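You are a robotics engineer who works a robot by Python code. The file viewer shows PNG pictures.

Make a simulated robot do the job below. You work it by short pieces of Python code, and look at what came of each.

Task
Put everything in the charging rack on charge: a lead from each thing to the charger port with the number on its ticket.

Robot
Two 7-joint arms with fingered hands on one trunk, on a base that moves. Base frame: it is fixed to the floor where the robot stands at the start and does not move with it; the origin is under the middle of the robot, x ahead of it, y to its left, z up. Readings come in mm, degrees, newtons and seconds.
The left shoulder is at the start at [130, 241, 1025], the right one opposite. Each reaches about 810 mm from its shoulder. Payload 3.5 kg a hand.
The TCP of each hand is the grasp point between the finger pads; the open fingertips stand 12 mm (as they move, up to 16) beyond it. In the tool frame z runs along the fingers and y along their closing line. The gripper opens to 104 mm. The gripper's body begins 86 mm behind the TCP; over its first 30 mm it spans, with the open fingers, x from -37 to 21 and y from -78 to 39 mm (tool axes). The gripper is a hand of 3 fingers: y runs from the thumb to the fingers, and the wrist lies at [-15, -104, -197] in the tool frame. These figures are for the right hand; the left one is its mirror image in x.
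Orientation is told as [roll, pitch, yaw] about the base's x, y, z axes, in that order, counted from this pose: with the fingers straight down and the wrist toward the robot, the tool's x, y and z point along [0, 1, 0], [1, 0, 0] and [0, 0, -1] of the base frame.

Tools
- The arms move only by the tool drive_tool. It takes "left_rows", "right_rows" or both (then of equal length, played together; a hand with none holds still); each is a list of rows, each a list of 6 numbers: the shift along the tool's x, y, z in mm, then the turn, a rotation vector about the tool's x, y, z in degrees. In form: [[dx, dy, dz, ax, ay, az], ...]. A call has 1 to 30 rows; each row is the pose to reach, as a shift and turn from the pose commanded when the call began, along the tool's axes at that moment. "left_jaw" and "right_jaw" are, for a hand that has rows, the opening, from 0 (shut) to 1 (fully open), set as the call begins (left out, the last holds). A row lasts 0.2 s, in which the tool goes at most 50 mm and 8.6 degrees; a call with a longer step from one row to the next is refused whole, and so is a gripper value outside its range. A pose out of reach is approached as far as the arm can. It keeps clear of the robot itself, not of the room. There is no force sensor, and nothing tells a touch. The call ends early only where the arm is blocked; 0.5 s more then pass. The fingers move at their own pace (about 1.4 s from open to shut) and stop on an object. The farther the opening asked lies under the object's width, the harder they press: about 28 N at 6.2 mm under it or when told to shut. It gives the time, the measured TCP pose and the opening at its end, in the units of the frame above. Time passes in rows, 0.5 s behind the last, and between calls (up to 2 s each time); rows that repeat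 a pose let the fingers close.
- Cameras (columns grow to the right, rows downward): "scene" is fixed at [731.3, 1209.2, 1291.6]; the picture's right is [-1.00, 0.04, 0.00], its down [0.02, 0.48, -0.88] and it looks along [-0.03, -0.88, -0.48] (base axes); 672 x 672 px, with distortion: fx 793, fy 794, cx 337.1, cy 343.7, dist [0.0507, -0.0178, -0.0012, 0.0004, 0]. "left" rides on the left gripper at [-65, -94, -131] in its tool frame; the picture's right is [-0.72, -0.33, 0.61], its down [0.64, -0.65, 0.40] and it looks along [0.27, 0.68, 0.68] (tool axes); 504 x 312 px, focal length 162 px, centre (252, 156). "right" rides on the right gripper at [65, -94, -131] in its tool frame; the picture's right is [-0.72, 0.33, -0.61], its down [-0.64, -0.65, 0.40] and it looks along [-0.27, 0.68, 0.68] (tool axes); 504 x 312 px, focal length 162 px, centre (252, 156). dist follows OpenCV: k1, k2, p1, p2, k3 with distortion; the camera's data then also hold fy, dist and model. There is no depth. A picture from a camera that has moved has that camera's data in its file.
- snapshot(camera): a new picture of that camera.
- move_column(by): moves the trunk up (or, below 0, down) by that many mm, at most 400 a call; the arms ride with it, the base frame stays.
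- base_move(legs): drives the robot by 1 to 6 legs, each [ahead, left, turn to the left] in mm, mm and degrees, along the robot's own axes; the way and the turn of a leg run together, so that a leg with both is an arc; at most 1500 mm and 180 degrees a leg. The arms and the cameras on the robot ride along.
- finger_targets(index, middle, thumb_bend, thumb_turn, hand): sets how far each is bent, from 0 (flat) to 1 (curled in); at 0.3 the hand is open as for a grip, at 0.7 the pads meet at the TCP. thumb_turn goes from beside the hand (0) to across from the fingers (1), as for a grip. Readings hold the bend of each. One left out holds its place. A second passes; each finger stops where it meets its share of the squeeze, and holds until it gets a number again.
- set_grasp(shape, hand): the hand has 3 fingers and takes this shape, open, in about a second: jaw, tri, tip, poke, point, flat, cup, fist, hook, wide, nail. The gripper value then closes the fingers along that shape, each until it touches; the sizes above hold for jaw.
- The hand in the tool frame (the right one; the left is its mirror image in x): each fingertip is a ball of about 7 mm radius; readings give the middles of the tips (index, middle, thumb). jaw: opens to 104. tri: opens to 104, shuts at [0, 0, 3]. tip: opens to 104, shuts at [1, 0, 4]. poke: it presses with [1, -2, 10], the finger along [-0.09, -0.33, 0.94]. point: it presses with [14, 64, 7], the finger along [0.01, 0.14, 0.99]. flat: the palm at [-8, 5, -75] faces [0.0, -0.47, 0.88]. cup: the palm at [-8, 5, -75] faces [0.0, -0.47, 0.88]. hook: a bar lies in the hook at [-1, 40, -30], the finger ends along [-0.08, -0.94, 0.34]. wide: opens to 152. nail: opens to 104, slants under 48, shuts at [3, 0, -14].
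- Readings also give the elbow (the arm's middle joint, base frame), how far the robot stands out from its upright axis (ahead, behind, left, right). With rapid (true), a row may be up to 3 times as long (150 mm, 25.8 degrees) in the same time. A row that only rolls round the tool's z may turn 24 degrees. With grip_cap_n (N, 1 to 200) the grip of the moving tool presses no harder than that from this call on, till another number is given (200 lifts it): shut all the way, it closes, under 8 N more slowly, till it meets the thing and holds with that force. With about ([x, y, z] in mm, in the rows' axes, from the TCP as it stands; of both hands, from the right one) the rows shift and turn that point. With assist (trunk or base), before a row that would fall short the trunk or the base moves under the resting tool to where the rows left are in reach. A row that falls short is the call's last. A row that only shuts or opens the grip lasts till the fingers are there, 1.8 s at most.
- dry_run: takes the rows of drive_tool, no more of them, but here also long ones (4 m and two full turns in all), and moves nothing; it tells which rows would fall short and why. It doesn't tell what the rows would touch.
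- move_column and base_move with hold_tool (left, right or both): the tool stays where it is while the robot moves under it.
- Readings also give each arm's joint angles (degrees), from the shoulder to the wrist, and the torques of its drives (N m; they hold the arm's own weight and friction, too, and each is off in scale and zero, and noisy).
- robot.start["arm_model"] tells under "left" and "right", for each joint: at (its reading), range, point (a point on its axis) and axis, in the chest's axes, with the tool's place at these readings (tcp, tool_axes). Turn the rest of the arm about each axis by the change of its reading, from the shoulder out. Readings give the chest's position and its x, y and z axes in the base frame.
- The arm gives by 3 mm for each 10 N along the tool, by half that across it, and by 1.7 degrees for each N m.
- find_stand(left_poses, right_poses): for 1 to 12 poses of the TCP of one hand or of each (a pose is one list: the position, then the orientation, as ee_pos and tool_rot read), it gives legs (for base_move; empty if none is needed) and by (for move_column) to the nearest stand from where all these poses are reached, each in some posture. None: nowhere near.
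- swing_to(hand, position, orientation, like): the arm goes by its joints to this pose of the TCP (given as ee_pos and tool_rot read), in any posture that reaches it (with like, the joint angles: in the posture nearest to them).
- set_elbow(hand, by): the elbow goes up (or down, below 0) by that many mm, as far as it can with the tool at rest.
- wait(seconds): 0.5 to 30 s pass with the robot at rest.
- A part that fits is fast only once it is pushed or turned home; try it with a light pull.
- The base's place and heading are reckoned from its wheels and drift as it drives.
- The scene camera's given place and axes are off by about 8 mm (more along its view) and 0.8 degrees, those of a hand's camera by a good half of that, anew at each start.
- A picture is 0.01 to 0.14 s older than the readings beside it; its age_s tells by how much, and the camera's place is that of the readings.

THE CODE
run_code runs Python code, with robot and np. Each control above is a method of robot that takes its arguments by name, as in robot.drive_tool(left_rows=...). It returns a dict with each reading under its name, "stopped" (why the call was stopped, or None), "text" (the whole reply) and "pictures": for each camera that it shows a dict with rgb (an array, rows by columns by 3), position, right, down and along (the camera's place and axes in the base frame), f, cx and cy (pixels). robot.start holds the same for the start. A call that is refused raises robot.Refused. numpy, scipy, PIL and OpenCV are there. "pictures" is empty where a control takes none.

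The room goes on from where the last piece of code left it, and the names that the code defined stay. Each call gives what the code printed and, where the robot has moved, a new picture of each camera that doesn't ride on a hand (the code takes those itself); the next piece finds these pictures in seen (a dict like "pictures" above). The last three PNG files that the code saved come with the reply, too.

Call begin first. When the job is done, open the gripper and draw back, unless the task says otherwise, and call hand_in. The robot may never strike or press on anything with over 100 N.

Request:
begin()

```text
The code runs in /workdir/runs/start0.
time: 0.0
left_ee_pos: [445.7, 302.5, 1075.2]
left_tool_rot: [0.0, 0.0, 0.0]
left_opening: 103.6
left_shape: jaw
left_bend: [0.3, 0.3, 0.3, 0.97]
left_fingertips: [[-5.5, 58.1, 3.5], [10.6, 58.4, 4.1], [0.3, -59.3, 2.4]]
left_joint angles: [118.2, 63.7, -43.1, 121.6, 91.7, -115.2, 53.5]
left_joint torques: [6.16, -0.3, 3.34, -1.95, -0.28, 0.37, 0.06]
left_elbow: [275.1, 499.9, 1069.8]
right_ee_pos: [455.0, -130.9, 1023.6]
right_tool_rot: [0.0, 0.0, 0.0]
right_opening: 103.5
right_shape: jaw
right_bend: [0.3, 0.3, 0.3, 0.97]
right_fingertips: [[6.0, 58.1, 2.9], [-10.8, 58.6, 3.6], [0.2, -59.1, 1.7]]
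right_joint angles: [121.1, 35.6, -58.1, 127.4, 84.4, -115.2, 85.1]
right_joint torques: [10.1, -0.07, 4.48, -1.53, -0.68, 0.06, 0.1]
right_elbow: [375.8, -396.4, 1097.3]
trunk travel left (down, up): [-125.0, 629.0]
robot x, y, heading: [2.5, -1.5, 0.0]
stands out: [530.0, 240.0, 577.0, 468.0]
chest position: [110.4, -1.0, 1029.9]
chest axes: [[0.9513, 0.0, -0.3082], [0.0, 1.0, 0.0], [0.3082, 0.0, 0.9513]]
at 0 s; pictures: scene
```

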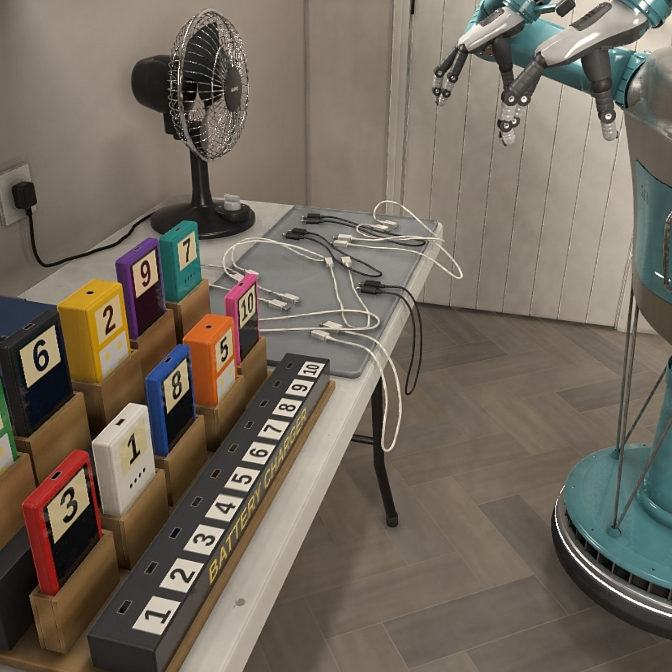

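```python
from PIL import Image
import json
s=robot.start
print(s.keys())
for k,v in s.items():
    if k not in('pictures','text'): print(k, v)
p=s['pictures']['scene']
print({k:v for k,v in p.items() if k!='rgb'})
Image.fromarray(p['rgb']).resize((1344,1344),Image.LANCZOS).save('scene.png')
for c in ['left','right']:
    r=robot.snapshot(camera=c)
    p=r['pictures'][c]
    print({k:v for k,v in p.items() if k!='rgb'})
    Image.fromarray(p['rgb']).resize((1008,624),Image.LANCZOS).save(c+'.png')
```

```text
dict_keys(['stopped', 'text', 'time', 'left_ee_pos', 'left_tool_rot', 'left_opening', 'left_shape', 'left_bend', 'left_fingertips', 'left_joint angles', 'left_joint torques', 'left_elbow', 'right_ee_pos', 'right_tool_rot', 'right_opening', 'right_shape', 'right_bend', 'right_fingertips', 'right_joint angles', 'right_joint torques', 'right_elbow', 'trunk travel left (down, up)', 'robot x, y, heading', 'stands out', 'chest position', 'chest axes', 'pictures', 'arm_model'])
stopped None
time 0.0
left_ee_pos [445.7, 302.5, 1075.2]
left_tool_rot [0.0, 0.0, 0.0]
left_opening 103.6
left_shape jaw
left_bend [0.3, 0.3, 0.3, 0.97]
left_fingertips [[-5.5, 58.1, 3.5], [10.6, 58.4, 4.1], [0.3, -59.3, 2.4]]
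left_joint angles [118.2, 63.7, -43.1, 121.6, 91.7, -115.2, 53.5]
left_joint torques [6.16, -0.3, 3.34, -1.95, -0.28, 0.37, 0.06]
left_elbow [275.1, 499.9, 1069.8]
right_ee_pos [455.0, -130.9, 1023.6]
right_tool_rot [0.0, 0.0, 0.0]
right_opening 103.5
right_shape jaw
right_bend [0.3, 0.3, 0.3, 0.97]
right_fingertips [[6.0, 58.1, 2.9], [-10.8, 58.6, 3.6], [0.2, -59.1, 1.7]]
right_joint angles [121.1, 35.6, -58.1, 127.4, 84.4, -115.2, 85.1]
right_joint torques [10.1, -0.07, 4.48, -1.53, -0.68, 0.06, 0.1]
right_elbow [375.8, -396.4, 1097.3]
trunk travel left (down, up) [-125.0, 629.0]
robot x, y, heading [2.5, -1.5, 0.0]
stands out [530.0, 240.0, 577.0, 468.0]
chest position [110.4, -1.0, 1029.9]
chest axes [[0.9513, 0.0, -0.3082], [0.0, 1.0, 0.0], [0.3082, 0.0, 0.9513]]
arm_model {'left': {'at': [118.19, 63.67, -43.09, 121.6, 91.72, -115.17, 53.51], 'range': [[-66.0, 170.0], [-23.0, 147.0], [-147.0, 147.0], [2.0, 144.0], [-164.0, 164.0], [-115.0, 115.0], [-172.0, 172.0]], 'point': [[20.0, 173.5, 0.0], [20.0, 240.5, 0.0], [55.4, 321.6, 19.0], [143.5, 502.1, 90.0], [152.5, 454.7, 170.2], [145.1, 316.9, 299.8], [190.1, 316.9, 268.2]], 'axis': [[0.0, -1.0, 0.0], [-0.4724, 0.0, 0.8814], [-0.3909, -0.8963, -0.2095], [0.8996, -0.3239, -0.2929], [0.0391, 0.7277, -0.6848], [-0.4617, -0.5946, -0.6583], [-0.8187, 0.0, 0.5742]], 'slides': [False, False, False, False, False, False, False], 'tcp': [305.3, 301.8, 144.4], 'tool_axes': [[0.0, 1.0, 0.0001], [0.9513, 0.0, 0.3083], [0.3083, 0.0001, -0.9513]]}, 'right': {'at': [121.06, 35.57, -58.08, 127.42, 84.35, -115.16, 85.12], 'range': [[-66.0, 170.0], [-23.0, 147.0], [-147.0, 147.0], [2.0, 144.0], [-164.0, 164.0], [-115.0, 115.0], [-172.0, 172.0]], 'point': [[20.0, -173.5, 0.0], [20.0, -240.5, 0.0], [83.1, -293.1, 38.0], [234.5, -396.1,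 146.9], [225.9, -317.0, 196.2], [168.3, -146.3, 254.3], [213.3, -146.3, 222.7]], 'axis': [[0.0, -1.0, 0.0], [0.5159, 0.0, -0.8566], [0.6968, -0.5817, 0.4197], [-0.7014, -0.4301, 0.5684], [-0.3042, 0.9018, 0.307], [0.5725, -0.0845, 0.8155], [0.8185, 0.0001, -0.5746]], 'slides': [False, False, False, False, False, False, False], 'tcp': [328.4, -131.2, 98.8], 'tool_axes': [[-0.0004, 1.0, -0.0004], [0.9514, 0.0005, 0.3079], [0.3079, -0.0002, -0.9514]]}}
{'position': array([ 731.3, 1209.2, 1291.6]), 'right': array([-0.9992,  0.0391,  0.    ]), 'down': array([ 0.0189,  0.4818, -0.8761]), 'along': array([-0.0343, -0.8754, -0.4822]), 'f': 793.0, 'cx': 337.1, 'cy': 343.7, 'fy': 794.0, 'dist': array([ 0.0507, -0.0178, -0.0012,  0.0004,  0.    ]), 'model': 'radial', 'age_s': 0.034}
{'position': array([ 350.8,  237.9, 1205.6]), 'right': array([-0.3251, -0.7187, -0.6147]), 'down': array([-0.6522,  0.641 , -0.4047]), 'along': array([ 0.6848,  0.2693, -0.6771]), 'f': 161.6, 'cx': 252.0, 'cy': 156.0, 'age_s': 0.047}
{'position': array([ 359.5,  -66.4, 1153.8]), 'right': array([ 0.3274, -0.7187,  0.6134]), 'down': array([-0.6518, -0.6418, -0.4041]), 'along': array([ 0.6841, -0.2675, -0.6786]), 'f': 161.6, 'cx': 252.0, 'cy': 156.0, 'age_s': 0.042}
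at 0 s; pictures: scene.png, left.png, right.png
```

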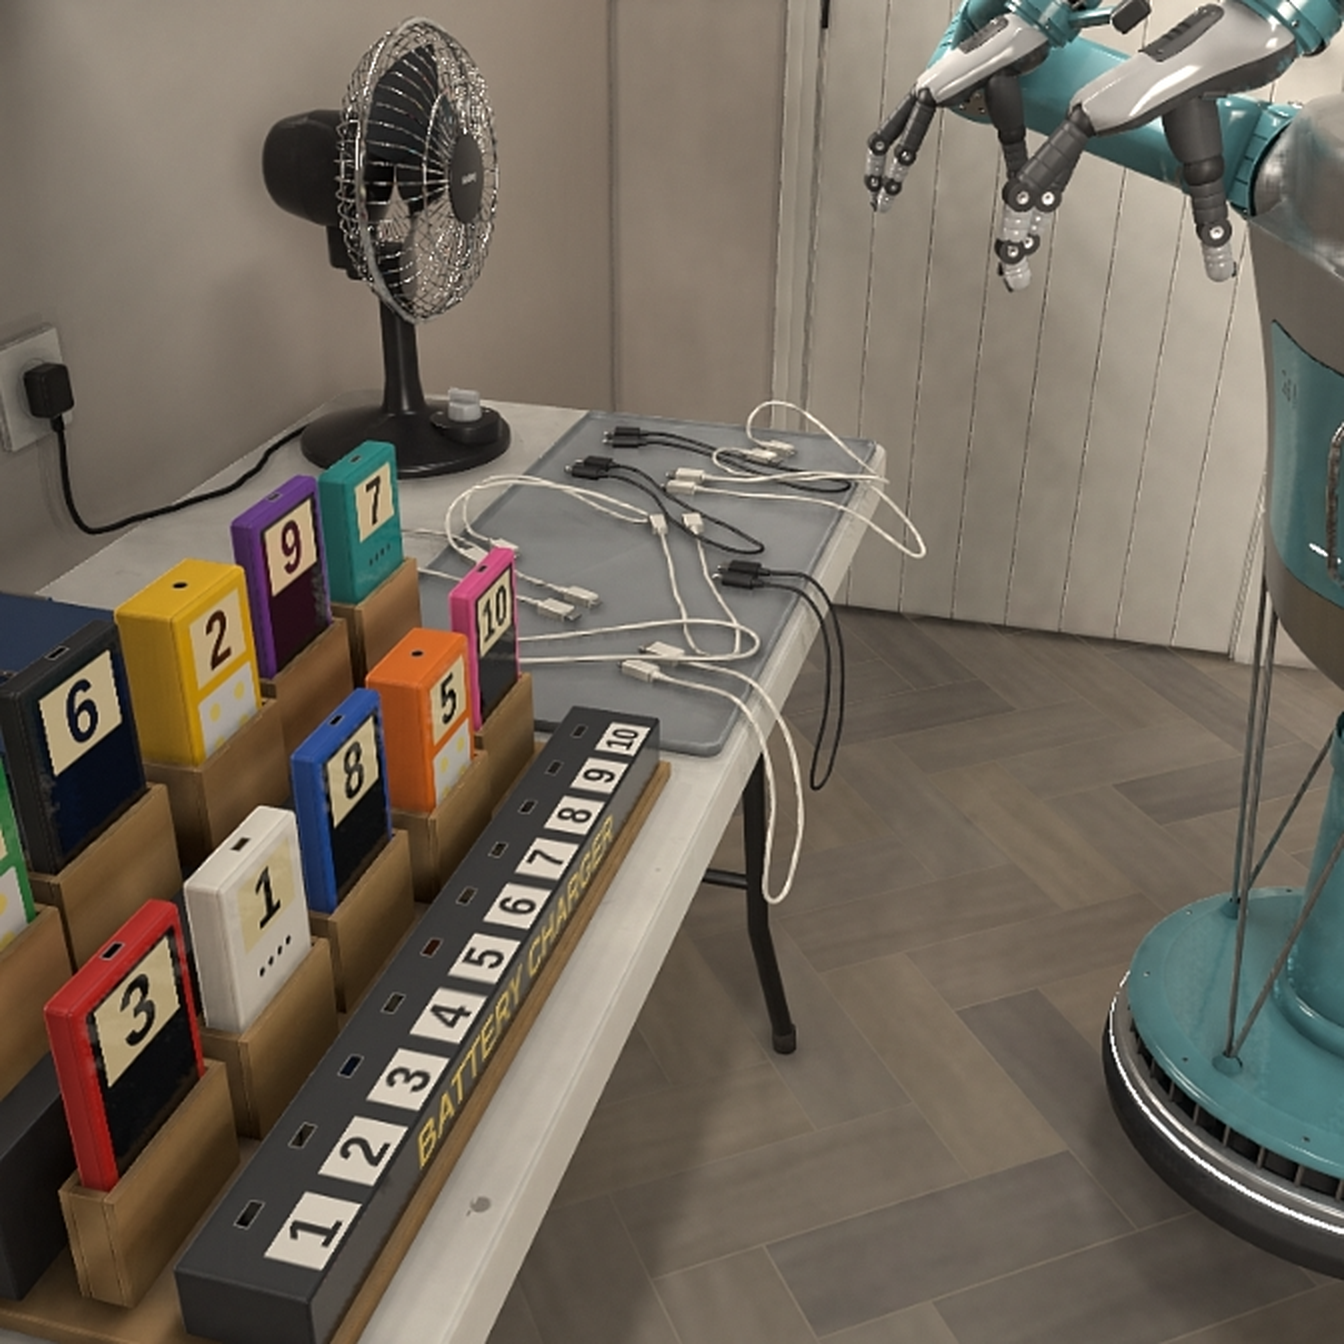

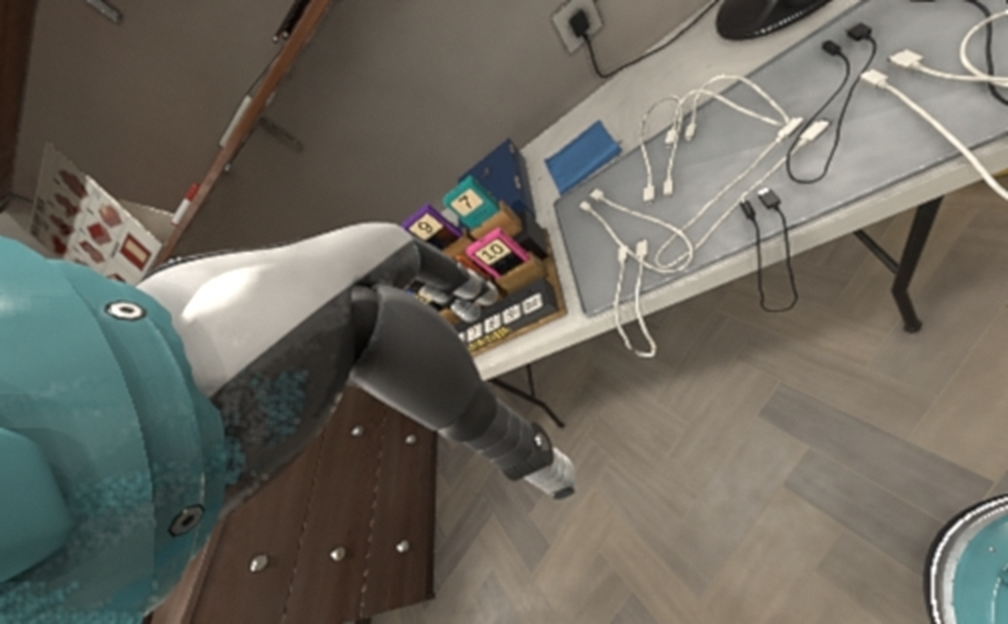

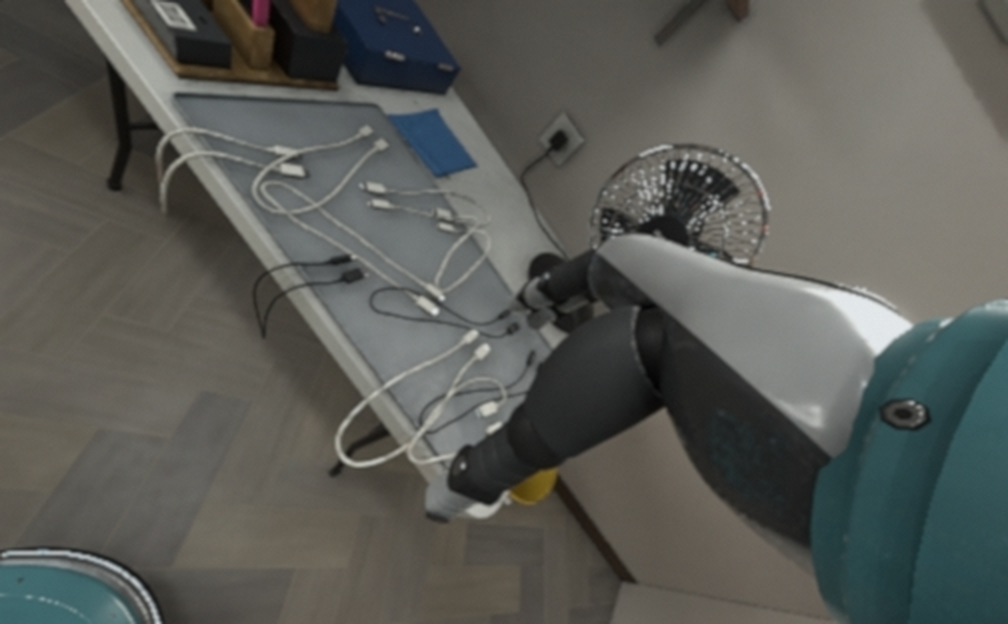

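```python
import time, cv2, os
print(os.getcwd())
lib = r'''
import numpy as np, cv2
from PIL import Image, ImageDraw
from scipy.spatial.transform import Rotation as Rot
R0=np.array([[0,1,0],[1,0,0],[0,0,-1.]]).T
def rpy2R(r): return Rot.from_euler('xyz',r,degrees=True).as_matrix()@R0
def R2rpy(R): return Rot.from_matrix(R@R0.T).as_euler('xyz',degrees=True)
def unit(v): v=np.asarray(v,float); return v/np.linalg.norm(v)
def camR(p): return np.array([p['right'],p['down'],p['along']],float).T
def camK(p): return np.array([[p['f'],0,p['cx']],[0,p.get('fy',p['f']),p['cy']],[0,0,1.]])
def proj(p,X):
    X=np.atleast_2d(np.asarray(X,float))
    c=(X-p['position'])@camR(p)
    x=c[:,0]/c[:,2]; y=c[:,1]/c[:,2]
    if p.get('dist') is not None:
        k1,k2,p1,p2,k3=p['dist']; r2=x*x+y*y; d=1+k1*r2+k2*r2*r2+k3*r2**3
        x,y=x*d+2*p1*x*y+p2*(r2+2*x*x), y*d+p1*(r2+2*y*y)+2*p2*x*y
    return np.stack([p['f']*x+p['cx'],p.get('fy',p['f'])*y+p['cy']],1)
def ray(p,uv):
    uv=np.array(uv,float).reshape(1,1,2)
    d=p.get('dist'); d=np.zeros(5) if d is None else np.array(d)
    n=cv2.undistortPoints(uv,camK(p),d).ravel()
    return unit(camR(p)@np.array([n[0],n[1],1]))
def onz(p,uv,z):
    d=ray(p,uv); o=np.array(p['position']); return o+d*(z-o[2])/d[2]
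def tri(obs):
    A=np.zeros((3,3)); b=np.zeros(3)
    for p,uv in obs:
        d=ray(p,uv); M=np.eye(3)-np.outer(d,d); A+=M; b+=M@np.array(p['position'])
    X=np.linalg.solve(A,b)
    return X,[np.round(proj(p,X)[0]-uv,1) for p,uv in obs]
def crop(p,box,s,name=None,grid=0,marks=None,gamma=1.0):
    x0,y0,x1,y1=box
    a=p['rgb'] if isinstance(p,dict) else p
    if gamma!=1.0: a=(255*(a/255.)**gamma).astype(np.uint8)
    im=Image.fromarray(a).crop(box).resize((int((x1-x0)*s),int((y1-y0)*s)),Image.BICUBIC)
    d=ImageDraw.Draw(im)
    if grid:
        for x in range((x0//grid+1)*grid,x1,grid):
            X=(x-x0+.5)*s; d.line([X,0,X,8],fill=(255,255,0)); d.text((X+2,8),str(x),fill=(255,255,0))
        for y in range((y0//grid+1)*grid,y1,grid):
            Y=(y-y0+.5)*s; d.line([0,Y,8,Y],fill=(255,255,0)); d.text((10,Y-5),str(y),fill=(255,255,0))
    if marks is not None:
        for u,v in marks:
            X=(u-x0+.5)*s;Y=(v-y0+.5)*s; d.ellipse([X-2,Y-2,X+2,Y+2],outline=(255,0,0))
    if name: im.save(name)
    return im
'''
open('lib.py','w').write(lib); exec(lib)
S0=robot.start['pictures']['scene']
L0=robot.snapshot(camera='left')['pictures']['left']; Rr0=robot.snapshot(camera='right')['pictures']['right']
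crop(S0,(200,180,480,400),5,'a.png',20)
crop(S0,(0,200,280,500),4.5,'b.png',20)
crop(L0,(180,0,504,200),4,'c.png',20)
```

```text
/workdir/runs/start0
at 0 s; pictures: a.png, b.png, c.png
```

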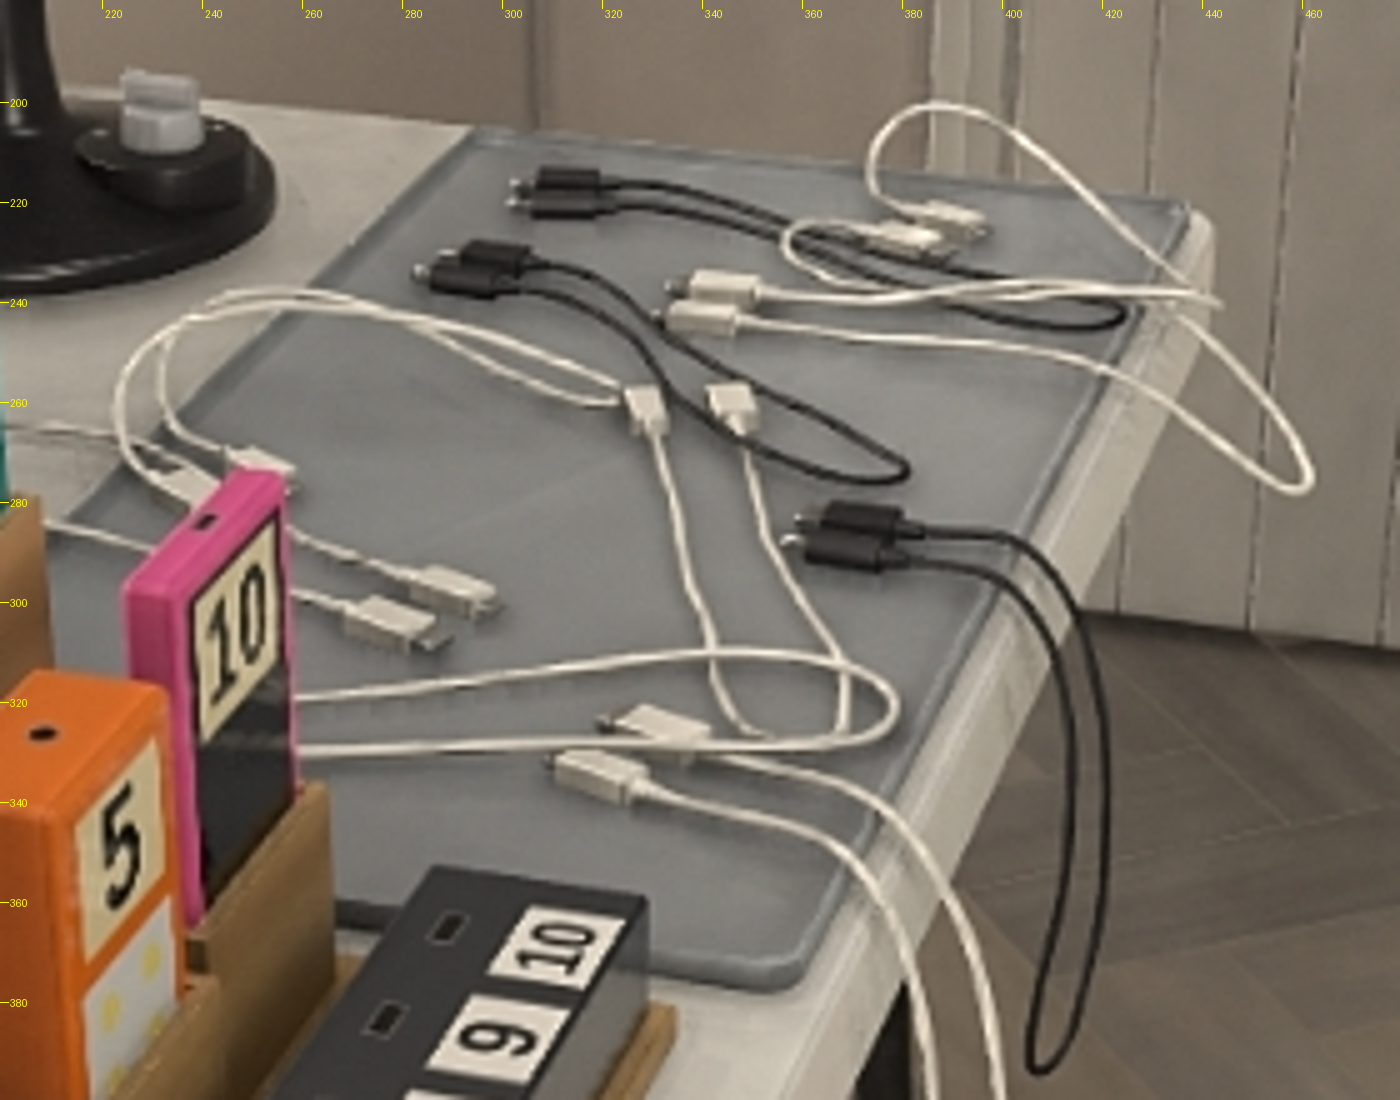

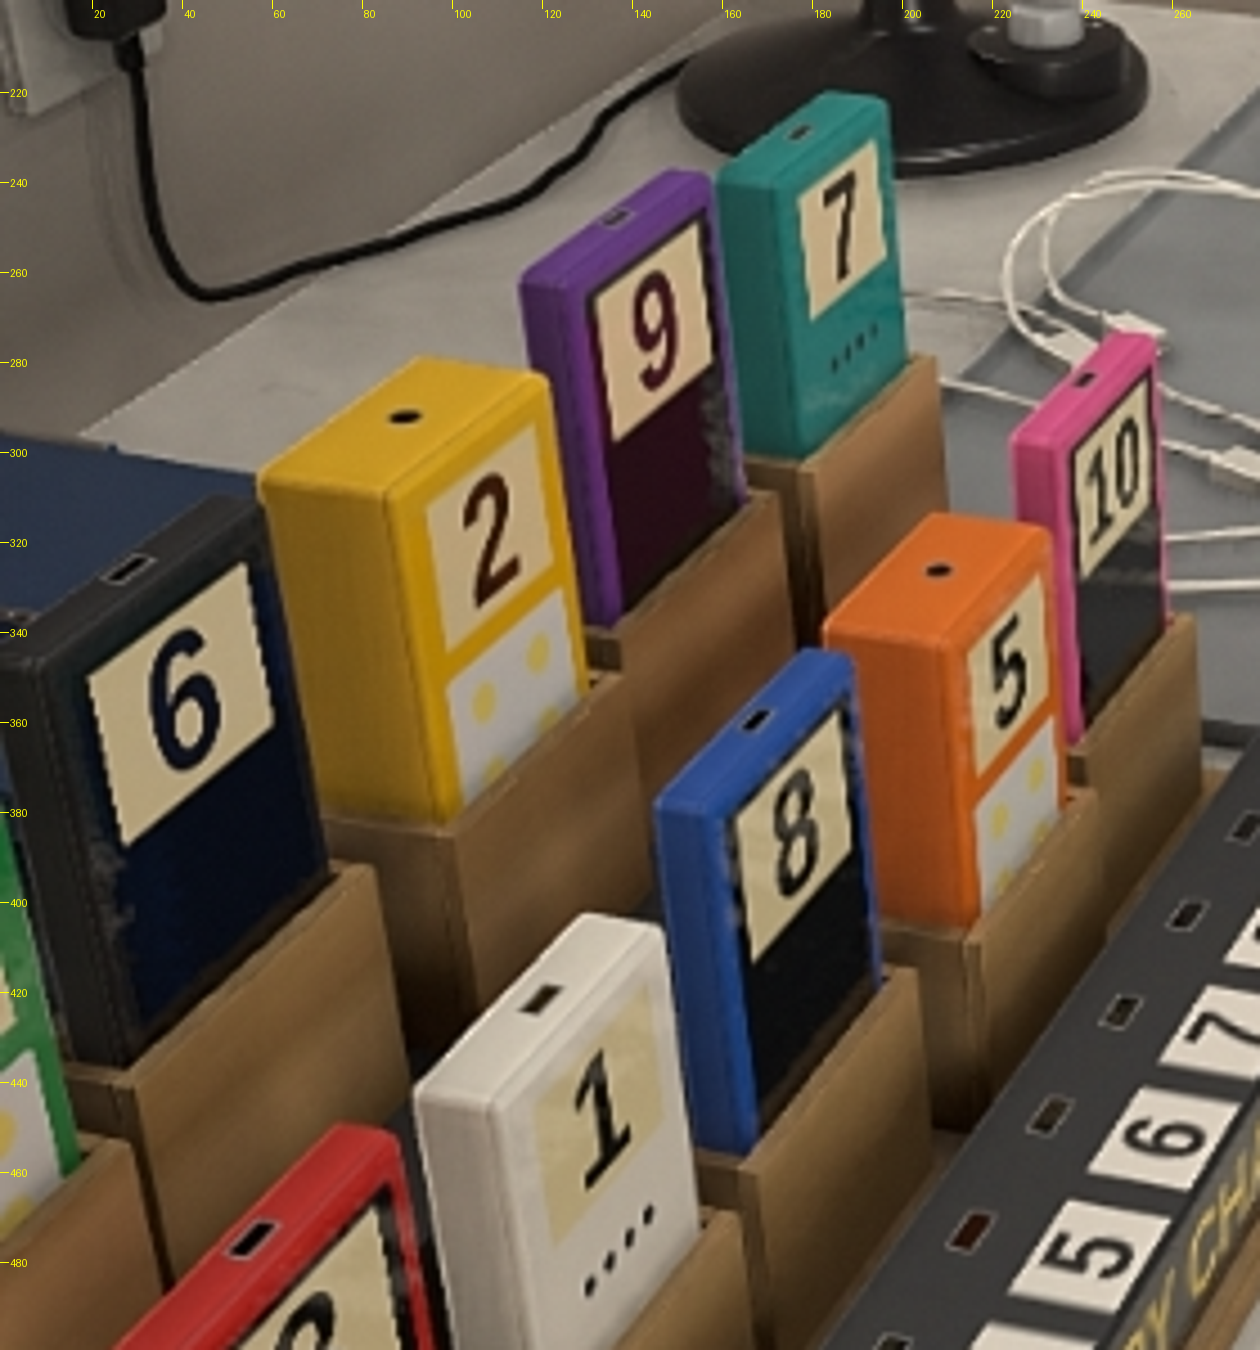

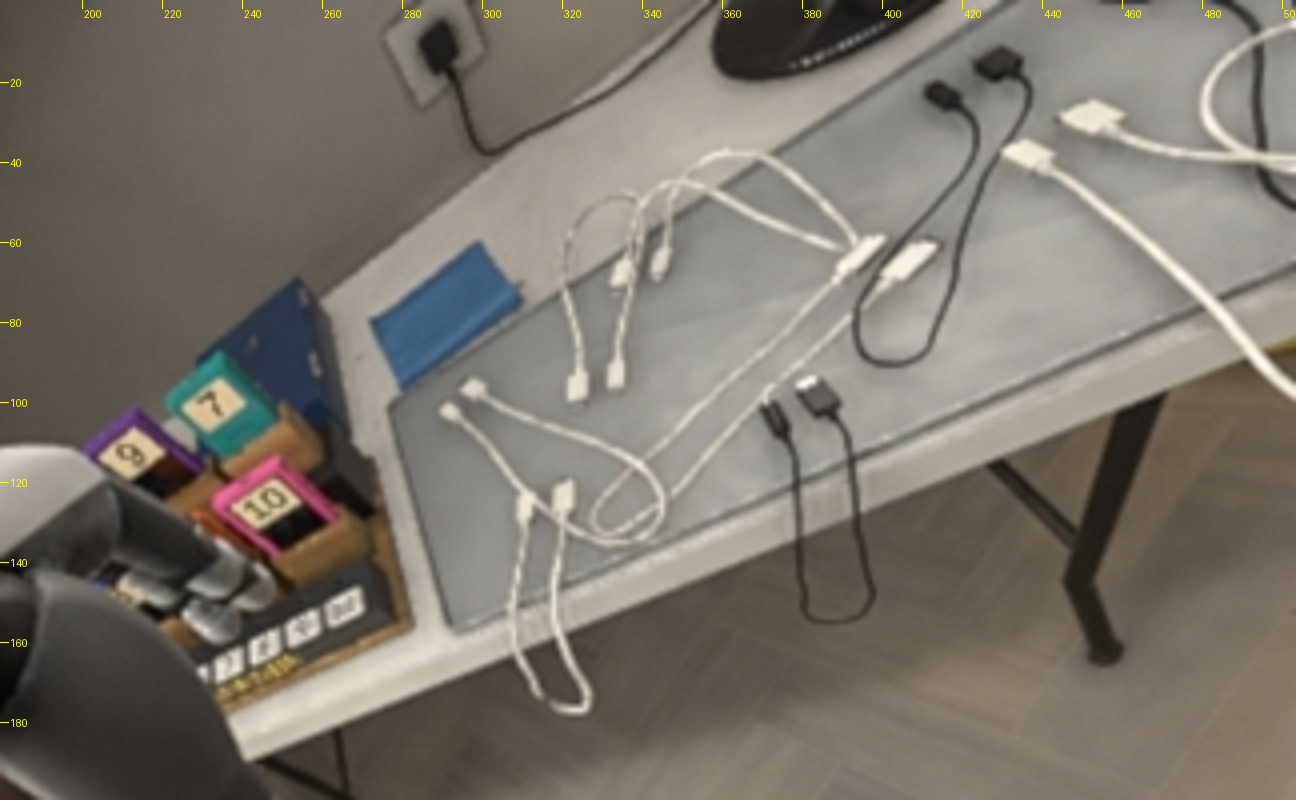

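```python
pts={'tray near-left':[(S0,(356,375)),(L0,(293,157)),(Rr0,(87.5,47.5))],
'black A':[(S0,(372,284)),(L0,(384,98)),(Rr0,(176,137.5))],
'black2 A':[(S0,(298,231.5)),(L0,(429,15)),(Rr0,(256,164))],
'white A':[(S0,(346,260)),(L0,(406,64.5)),(Rr0,(213,152))],
'10 label':[(S0,(312,369)),(L0,(265.5,151)),(Rr0,(87.5,7.5))],
'pink ticket':[(S0,(247,303)),(L0,(245.5,125))],
'teal ticket':[(S0,(186,250)),(L0,(232,100.5))],
'wall plug':[(S0,(24,195)),(L0,(288.5,11)),(Rr0,(279.5,70))],
}
for k,o in pts.items():
    X,e=tri(o); print(k,X.round(1),e)
for uv in [(124,608),(151,568),(174,533),(197,501),(216,473),(233,447),(249,424),(263,403),(277,383),(289,365)]:
    print(onz(S0,uv,790).round(1))
crop(S0,(0,400,340,672),4,'b.png',20)
```

```text
tray near-left [674.9 290.7 741.8] [array([-3.7, -3.1]), array([0.6, 2. ]), array([0.3, 0. ])]
black A [631.4  -1.6 743.5] [array([-3.5, -3.2]), array([1.9, 3.2]), array([ 0.4, -0.7])]
black2 A [ 755.7 -254.7  743.4] [array([-2.9, -3.4]), array([1.9, 2.3]), array([-0.4, -0.3])]
white A [ 670.8 -103.6  745.3] [array([-3.8, -3.4]), array([2.3, 2.6]), array([-0.4, -0.5])]
10 label [734.7 349.2 787.9] [array([-4.4, -3.8]), array([1.1, 2.2]), array([ 0.2, -0.6])]
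pink ticket [810.3 338.7 876.8] [array([-3.4, -4.5]), array([0.8, 1.8])]
teal ticket [880.1 317.6 939.4] [array([-3.3, -5.9]), array([1.2, 2.1])]
wall plug [1206.7 -100.6  872.9] [array([-3., -5.]), array([1.5, 1.3]), array([-0.6, -0.4])]
[886.3 737.  790. ]
[871.9 693.4 790. ]
[858.4 650.5 790. ]
[842.7 606.8 790. ]
[828.5 564.4 790. ]
[814.8 520.9 790. ]
[800.3 478.9 790. ]
[786.7 437.  790. ]
[771.7 393.6 790. ]
[757.9 351.4 790. ]
at 0 s; pictures: b.png
```

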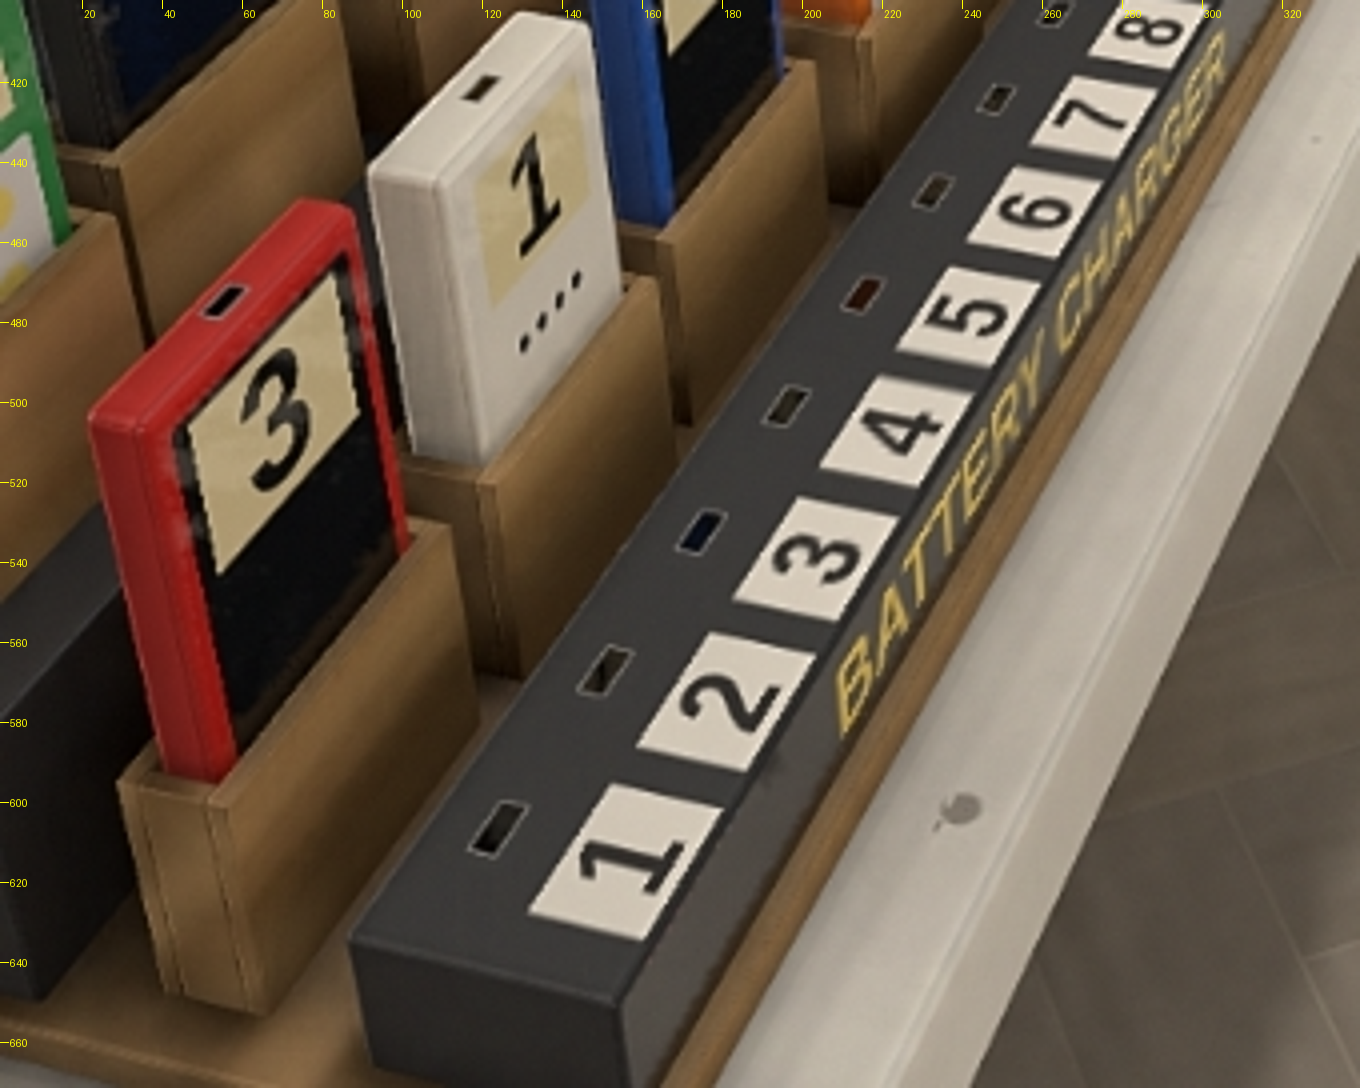

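```python
lib2 = r'''
from scipy.optimize import least_squares
import pickle
np.set_printoptions(precision=2,suppress=True,linewidth=160)
def Rz(a): return Rot.from_euler('z',a,degrees=True).as_matrix()
def Ry(a): return Rot.from_euler('y',a,degrees=True).as_matrix()
def Rx(a): return Rot.from_euler('x',a,degrees=True).as_matrix()
def rv(v): return Rot.from_rotvec(np.asarray(v,float),degrees=True).as_matrix()
def rvec(R): return Rot.from_matrix(R).as_rotvec(degrees=True)
AM=robot.start['arm_model']
def _rod(a,t):
    K=np.array([[0,-a[2],a[1]],[a[2],0,-a[0]],[-a[1],a[0],0]]); return np.eye(3)+np.sin(t)*K+(1-np.cos(t))*K@K
_AM={h:dict(at=np.array(m['at']),ax=[unit(a) for a in m['axis']],pt=np.array(m['point']),tcp=np.array(m['tcp']),R=np.array(m['tool_axes']).T,rng=np.array(m['range'])) for h,m in AM.items()}
def fk(h,q):
    m=_AM[h]; R=np.eye(3); t=np.zeros(3); pts=[]; axs=[]
    for i in range(7):
        pts.append(R@m['pt'][i]+t); axs.append(R@m['ax'][i])
        Ri=_rod(m['ax'][i],np.radians(q[i]-m['at'][i]))
        t=R@(m['pt'][i]-Ri@m['pt'][i])+t; R=R@Ri
    return R@m['tcp']+t,R@m['R'],np.array(pts),np.array(axs)
def ik_c(h,p,R,q0,iters=60,w=0.3):
    m=_AM[h]; lo,hi=m['rng'][:,0],m['rng'][:,1]; q=np.clip(np.array(q0,float),lo,hi); mid=(lo+hi)/2; half=(hi-lo)/2
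    for it in range(iters):
        P,Q,pts,axs=fk(h,q)
        e=np.r_[p-P,200*Rot.from_matrix(R@Q.T).as_rotvec()]
        J=np.vstack([np.cross(axs,P-pts).T,200*axs.T])
        Ji=J.T@np.linalg.inv(J@J.T+25*np.eye(6))
        g=-((q-mid)/half)**5*w*(it<iters-8)
        dq=Ji@e+(np.eye(7)-Ji@J)@g
        n=np.abs(dq).max()
        if n>0.35: dq*=0.35/n
        q=np.clip(q+np.degrees(dq),lo,hi)
    P,Q,pts,axs=fk(h,q)
    return q,np.linalg.norm(np.r_[p-P,200*Rot.from_matrix(R@Q.T).as_rotvec()]),np.minimum(q-lo,hi-q).min(),pts
# ---- world = table frame; W maps readings into it
class G: pass
G.W=[18.4,np.zeros(3)]
G.st=robot.start
def r2w(p,R=None):
    A=Rz(G.W[0]); pw=A@np.array(p,float)+G.W[1]
    return pw if R is None else (pw,A@R)
def w2r(p,R=None):
    A=Rz(-G.W[0]); pr=A@(np.array(p,float)-G.W[1])
    return pr if R is None else (pr,A@R)
def pose(h,st=None):
    st=st or G.st
    return r2w(st[h+'_ee_pos'],rpy2R(st[h+'_tool_rot']))
def base():
    x,y,a=G.st['robot x, y, heading']; p=r2w([x,y,0]); return np.array([p[0],p[1],a+G.W[0]])
def chest(): return r2w(G.st['chest position'],np.array(G.st['chest axes']).T)
def upd(r):
    if 'left_ee_pos' in r:
        G.st=r
    if r.get('stopped'): print('STOPPED:',r['stopped'])
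    return r
def show(hs=('left','right')):
    for h in hs:
        p,R=pose(h); print(h,p.round(1),'rpy',R2rpy(R).round(1),'open',G.st[h+'_opening'],'q',np.round(G.st[h+'_joint angles']).astype(int).tolist())
    print('base',base().round(1),'chest',chest()[0].round(0),'t',G.st['time'])
'''
open('lib2.py','w').write(lib2); exec(lib2)
r=robot.snapshot(camera='left'); print(r.keys(), r['text'])
show()
for h in ['left','right']:
    P,Q,pts,axs=fk(h,G.st[h+'_joint angles']); c,C=chest(); print(c+C@P, pose(h)[0])
    print('joint pts in tool',((pts-P)@Q).round(0).tolist(),'axis7',(axs[6]@Q))
    print(np.linalg.norm(np.diff(pts,axis=0),axis=1))
r=robot.dry_run(left_rows=[[0,0,50,0,0,0],[0,200,100,0,0,0],[0,600,100,0,0,0]]); print(r)
```

```text
dict_keys(['stopped', 'text', 'taken', 'pictures']) taken
left [ 327.4  427.7 1075.2] rpy [ 0.   0.  18.4] open 103.6 q [118, 64, -43, 122, 92, -115, 54]
right [ 473.1   19.4 1023.6] rpy [ 0.   0.  18.4] open 103.5 q [121, 36, -58, 127, 84, -115, 85]
base [ 2.8 -0.6 18.4] chest [ 105.   34. 1030.] t 0.0
[ 327.49  426.27 1073.17] [ 327.43  427.72 1075.2 ]
joint pts in tool [[-128.0, -316.0, 49.0], [-61.0, -316.0, 49.0], [20.0, -276.0, 42.0], [200.0, -171.0, 2.0], [153.0, -137.0, -72.0], [15.0, -104.0, -197.0], [15.0, -71.0, -153.0]] axis7 [ 0.  -0.6 -0.8]
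[ 67.    90.51 213.03  93.59 189.31  54.99]
[ 471.88   17.27 1022.75] [ 473.06   19.41 1023.6 ]
joint pts in tool [[-42.0, -324.0, -1.0], [-109.0, -324.0, -1.0], [-162.0, -252.0, -17.0], [-265.0, -75.0, -74.0], [-186.0, -68.0, -124.0], [-15.0, -104.0, -197.0], [-15.0, -71.0, -153.0]] axis7 [0.  0.6 0.8]
[ 67.    90.51 213.05  93.6  189.29  54.99]
{'stopped': None, 'text': 'left hand would fall short: row 3 (row 3: the arm is stretched; short by 254.0 mm and 0.0 degrees; no clear posture reaches the last pose from here; it does with the base 300.0 mm ahead and 0.0 to the left; with assist the robot looks for a place from which the rows are in reach)\nleft fingertips at the last pose, as now bent (base frame): [[1104.0, 296.0, 971.0], [1105.0, 313.0, 970.0], [987.0, 302.0, 972.0]]', 'left hand would fall short': 'row 3 (row 3: the arm is stretched; short by 254.0 mm and 0.0 degrees; no clear posture reaches the last pose from here; it does with the base 300.0 mm ahead and 0.0 to the left; with assist the robot looks for a place from which the rows are in reach)', 'left fingertips at the last pose, as now bent (base frame)': [[1104.0, 296.0, 971.0], [1105.0, 313.0, 970.0], [987.0, 302.0, 972.0]], 'pictures': {}}
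at 0 s; pictures: scene
```

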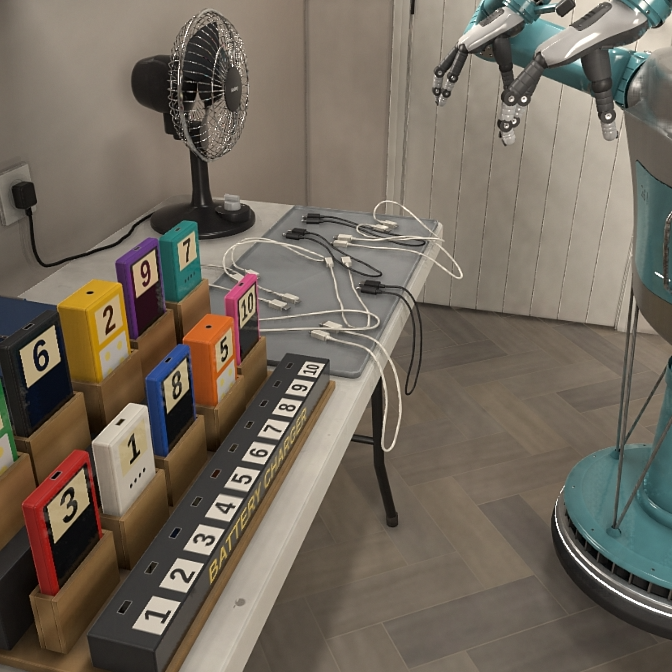

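```python
for n,p,uv,z in [('dresser foot',L0,(217,298),0),('dresser foot2',L0,(187,308),0),('leg R',L0,(456,164),0),('leg L',L0,(281,212),0),('leg',S0,(392,524),0),('leg Rr',Rr0,(57,93),0),('leg Rr2',Rr0,(167,236),0),
   ('edge',S0,(240,672),740),('edge',S0,(441,225),740),('mat far right front',S0,(437,220),743),('mat far right back',S0,(295,205),743),('mat near front',S0,(358,374),743),('fan base',S0,(203,218),750),('table back',S0,(60,270),740),('wall foot',Rr0,(315,290),0)]:
    print(n,r2w(onz(p,uv,z)).round(0))
print(r2w(S0['position']))
```

```text
dresser foot [  71. 1670.    0.]
dresser foot2 [  -2. 2070.    0.]
leg R [602. -72.   0.]
leg L [603. 948.   0.]
leg [591. -56.   0.]
leg Rr [588. 945.   0.]
leg Rr2 [597. -81.   0.]
edge [512. 974. 740.]
edge [ 529. -107.  740.]
mat far right front [ 540. -125.  743.]
mat far right back [ 842. -133.  743.]
mat near front [539. 494. 743.]
fan base [984.  12. 750.]
table back [1122.  296.  740.]
wall foot [ 1253. -1348.     0.]
[ 312.23 1378.22 1291.6 ]
at 0 s; pictures: none, as the robot has not moved
```

```python
lib3 = r'''
G.pics=[]
def snap(c,keep=True):
    p=dict(robot.snapshot(camera=c)['pictures'][c]); return wcam(p,c,keep)
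G.he={'left':(np.zeros(3),np.eye(3)),'right':(np.zeros(3),np.eye(3))}
G.scene=None
def wcam(p,c,keep=True):
    p=dict(p); p['cam']=c
    if c=='scene':
        if G.scene is None:
            A=Rz(18.4); pos,R=A@p['position'],A@camR(p)
        else: pos,R=G.scene
    else:
        p['raw']=(np.array(p['position']),camR(p)); p['W']=[G.W[0],G.W[1].copy()]
        pos,R=r2w(p['position'],camR(p)); dt,dR=G.he[c]
        pos=pos+R@dt; R=R@dR
    setcam(p,pos,R)
    p['st']={k:v for k,v in G.st.items() if k not in('pictures','text','arm_model')}
    p['poses']={h:pose(h) for h in('left','right')}
    if keep: G.pics.append(p); p['id']=len(G.pics)-1
    return p
def setcam(p,pos,R):
    p['position']=np.array(pos); p['right'],p['down'],p['along']=np.array(R).T.copy(); return p
def gobase(u,v,a=0,**kw):
    b=base(); d=Rz(-b[2])@np.array([u-b[0],v-b[1],0]); da=a-b[2]
    legs=[]
    if abs(da)>1.0:
        d=Rz(-a)@np.array([u-b[0],v-b[1],0]); legs.append([0,0,float(da)])
    if np.linalg.norm(d)>2: legs.append([float(d[0]),float(d[1]),0])
    if legs: return upd(robot.base_move(legs=legs,**kw))
def mkrows(p0,Ra,way,step,turn):
    rows=[]; pa,Rb=p0,Ra
    for p,R in way:
        p=np.array(p,float); w=rvec(Rb.T@R)
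        n=max(1,int(np.ceil(max(np.linalg.norm(p-pa)/step,np.linalg.norm(w)/turn)-1e-6)))
        for i in range(1,n+1):
            rows.append((pa+(p-pa)*i/n,Rb@rv(w*i/n)))
        pa,Rb=p,R
    return rows
def rel(p0,Ra,p,R): return [float(x) for x in np.r_[Ra.T@(p-p0),rvec(Ra.T@R)]]
G.cmd={'left':None,'right':None}
def cmdpose(h):
    p,R=pose(h)
    if G.cmd[h] is not None:
        pc,Rc=r2w(*G.cmd[h])
        if np.linalg.norm(pc-p)<12 and np.linalg.norm(rvec(R.T@Rc))<5: return pc,Rc
    return p,R
def move(h,way,step=35,turn=7,jaw=None,hold=0,**kw):
    if isinstance(way,tuple): way=[way]
    p0,Ra=cmdpose(h); rows=mkrows(p0,Ra,way,step,turn); rows+=[rows[-1]]*hold
    while rows:
        ch,rows=rows[:24],rows[24:]
        while np.linalg.norm(rvec(Ra.T@ch[-1][1]))>170: rows.insert(0,ch.pop())
        a={h+'_rows':[rel(p0,Ra,*x) for x in ch]}
        if jaw is not None: a[h+'_jaw']=float(jaw); jaw=None
        r=upd(robot.drive_tool(**a,**kw)); G.last=r
        p0,Ra=ch[-1]; G.cmd[h]=w2r(p0,Ra)
        p,R=pose(h)
        if r['stopped'] or np.linalg.norm(p-p0)>8 or np.linalg.norm(rvec(R.T@Ra))>4:
            print('SHORT',h,(p-p0).round(1),rvec(R.T@Ra).round(1),[l for l in r['text'].split('\n') if 'short' in l or 'block' in l]); G.cmd[h]=None; return False
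    return True
def dry(h,way):
    if isinstance(way,tuple): way=[way]
    p0,Ra=cmdpose(h)
    r=robot.dry_run(**{h+'_rows':[rel(p0,Ra,np.array(p,float),R) for p,R in way]})
    return r['text'].split('\n')[0]
def swing(h,p,R,like=None):
    pr,Rr=w2r(p,R); a=dict(hand=h,position=[float(x) for x in pr],orientation=[float(x) for x in R2rpy(Rr)])
    if like is not None: a['like']=[float(x) for x in like]
    r=upd(robot.swing_to(**a)); G.cmd[h]=None; return r
def ik(h,p,R,q0=None,ch=None,**kw):
    c,C=ch or chest()
    q,e,m,pts=ik_c(h,C.T@(np.array(p,float)-c),C.T@R,G.st[h+'_joint angles'] if q0 is None else q0,**kw)
    return q,e,m,pts@C.T+c
'''
open('lib3.py','w').write(lib3); exec(lib3)
S0w=wcam(S0,'scene'); L0w=wcam(L0,'left'); R0w=wcam(Rr0,'right')
r=gobase(130,600,0); print(r['text']); show()
L=snap('left'); Rr=snap('right')
im=Image.new('RGB',(1008,1248)); im.paste(crop(L,(0,0,504,312),2),(0,0)); im.paste(crop(Rr,(0,0,504,312),2),(0,624)); im.save('a.png')
```

```text
time: 4.8
left_ee_pos: [829.7, 693.3, 1074.2]
left_tool_rot: [0.0, 0.0, -17.8]
left_opening: 103.6
left_shape: jaw
left_bend: [0.3, 0.3, 0.3, 0.97]
left_fingertips: [[-5.5, 58.1, 3.5], [10.6, 58.4, 4.1], [0.3, -59.3, 2.4]]
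left_joint angles: [118.2, 63.7, -43.1, 121.6, 91.7, -115.2, 53.5]
left_joint torques: [6.3, -0.5, 3.42, -1.91, -0.29, 0.39, 0.06]
left_elbow: [727.5, 933.6, 1072.7]
right_ee_pos: [704.8, 277.3, 1023.5]
right_tool_rot: [0.0, 0.0, -17.7]
right_opening: 103.5
right_shape: jaw
right_bend: [0.3, 0.3, 0.3, 0.97]
right_fingertips: [[6.0, 58.1, 2.9], [-10.8, 58.6, 3.6], [0.2, -59.1, 1.7]]
right_joint angles: [121.1, 35.6, -58.1, 127.4, 84.4, -115.2, 85.1]
right_joint torques: [9.74, 0.04, 4.24, -1.65, -0.65, 0.08, 0.1]
right_elbow: [552.1, 47.9, 1099.0]
trunk travel left (down, up): [-125.0, 629.0]
robot x, y, heading: [311.8, 544.8, -17.8]
stands out: [530.0, 240.0, 577.0, 468.0]
chest position: [416.6, 506.5, 1031.2]
chest axes: [[0.9059, -0.2902, -0.3083], [0.3051, 0.9523, -0.0001], [0.2937, -0.0939, 0.9513]]
left [ 568.4  919.7 1074.2] rpy [0.  0.  0.6] open 103.6 q [118, 64, -43, 122, 92, -115, 54]
right [ 581.2  485.6 1023.5] rpy [0.  0.  0.7] open 103.5 q [121, 36, -58, 127, 84, -115, 85]
base [123.9 615.4   0.6] chest [ 235.  612. 1031.] t 4.8
at 5 s; pictures: scene, a.png
```

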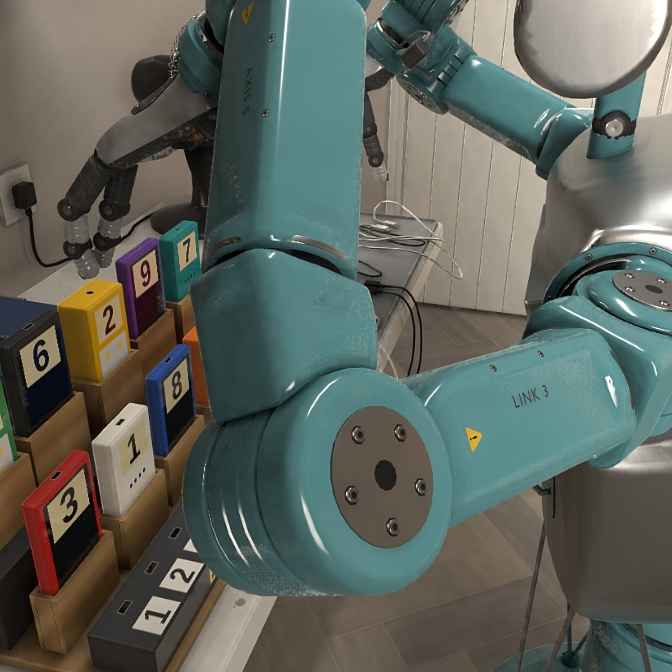

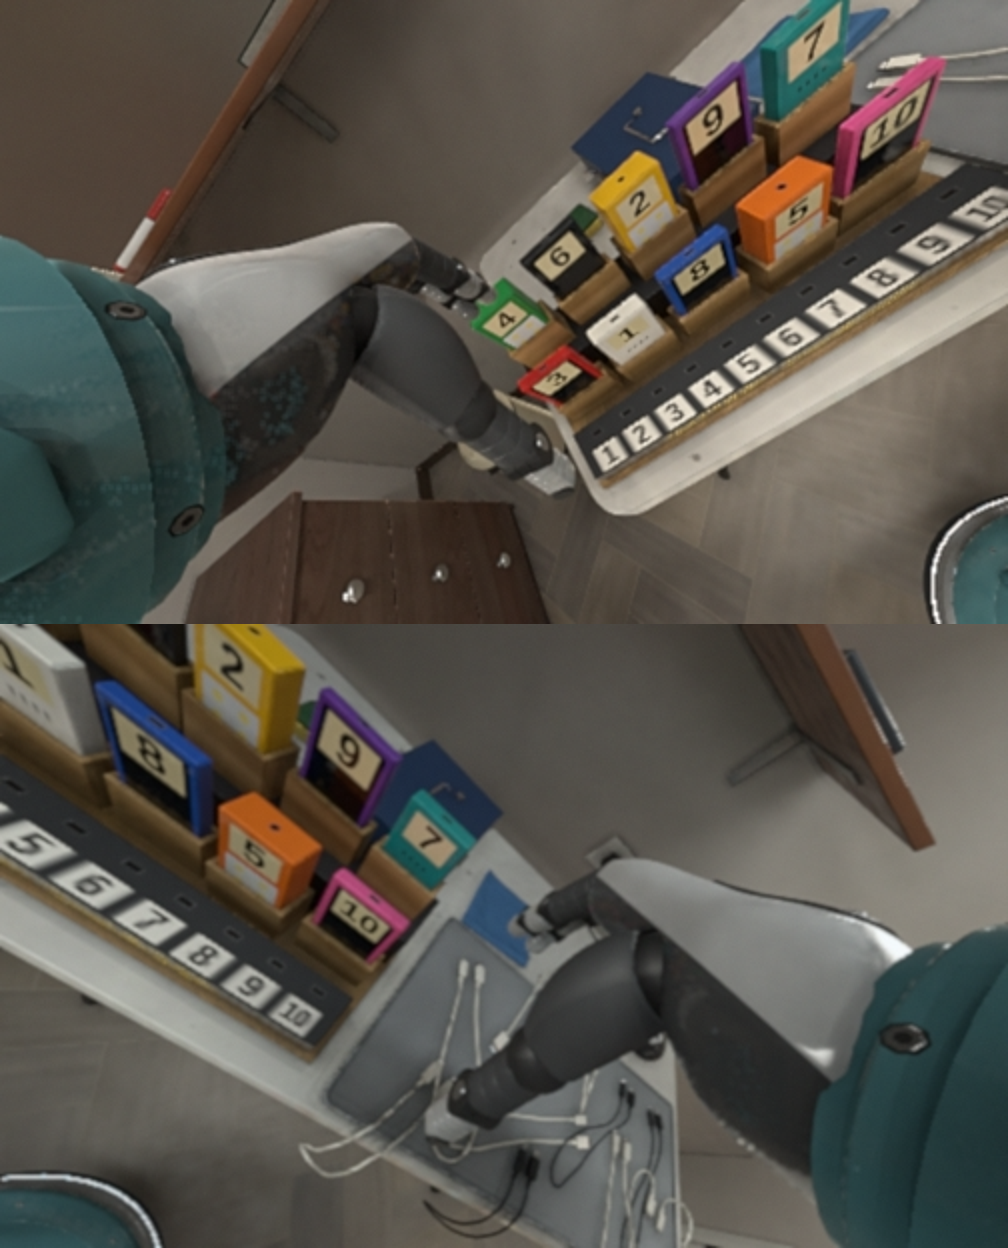

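```python
for by in [100,100]:
    r=upd(robot.move_column(by=by)); c,C=chest(); print(c.round(1),rvec(C).round(1),r['trunk travel left (down, up)'],r['stands out']); show()
G.cmd={'left':None,'right':None}
```

```text
[ 196.2  613.9 1131.1] [-0.1 11.3  0.6] [-225.0, 529.0] [531.0, 240.0, 565.0, 460.0]
left [ 567.8  919.8 1172.2] rpy [0.  0.1 0.6] open 103.6 q [107, 59, -42, 116, 84, -115, 48]
right [ 582.2  486.6 1122.9] rpy [0.  0.1 0.8] open 103.5 q [109, 34, -57, 121, 76, -115, 77]
base [124.1 615.7   0.6] chest [ 196.  614. 1131.] t 6.6
[ 164.8  613.2 1231.5] [-0.   6.2  0.6] [-325.0, 429.0] [531.0, 240.0, 552.0, 450.0]
left [ 567.9  918.6 1273.8] rpy [0.  0.3 0.6] open 103.6 q [99, 54, -40, 110, 78, -115, 44]
right [ 581.8  486.5 1221.1] rpy [-0.1  0.1  0.8] open 103.5 q [100, 32, -55, 115, 70, -115, 70]
base [124.1 615.7   0.6] chest [ 165.  613. 1232.] t 8.5
at 8 s; pictures: scene
```

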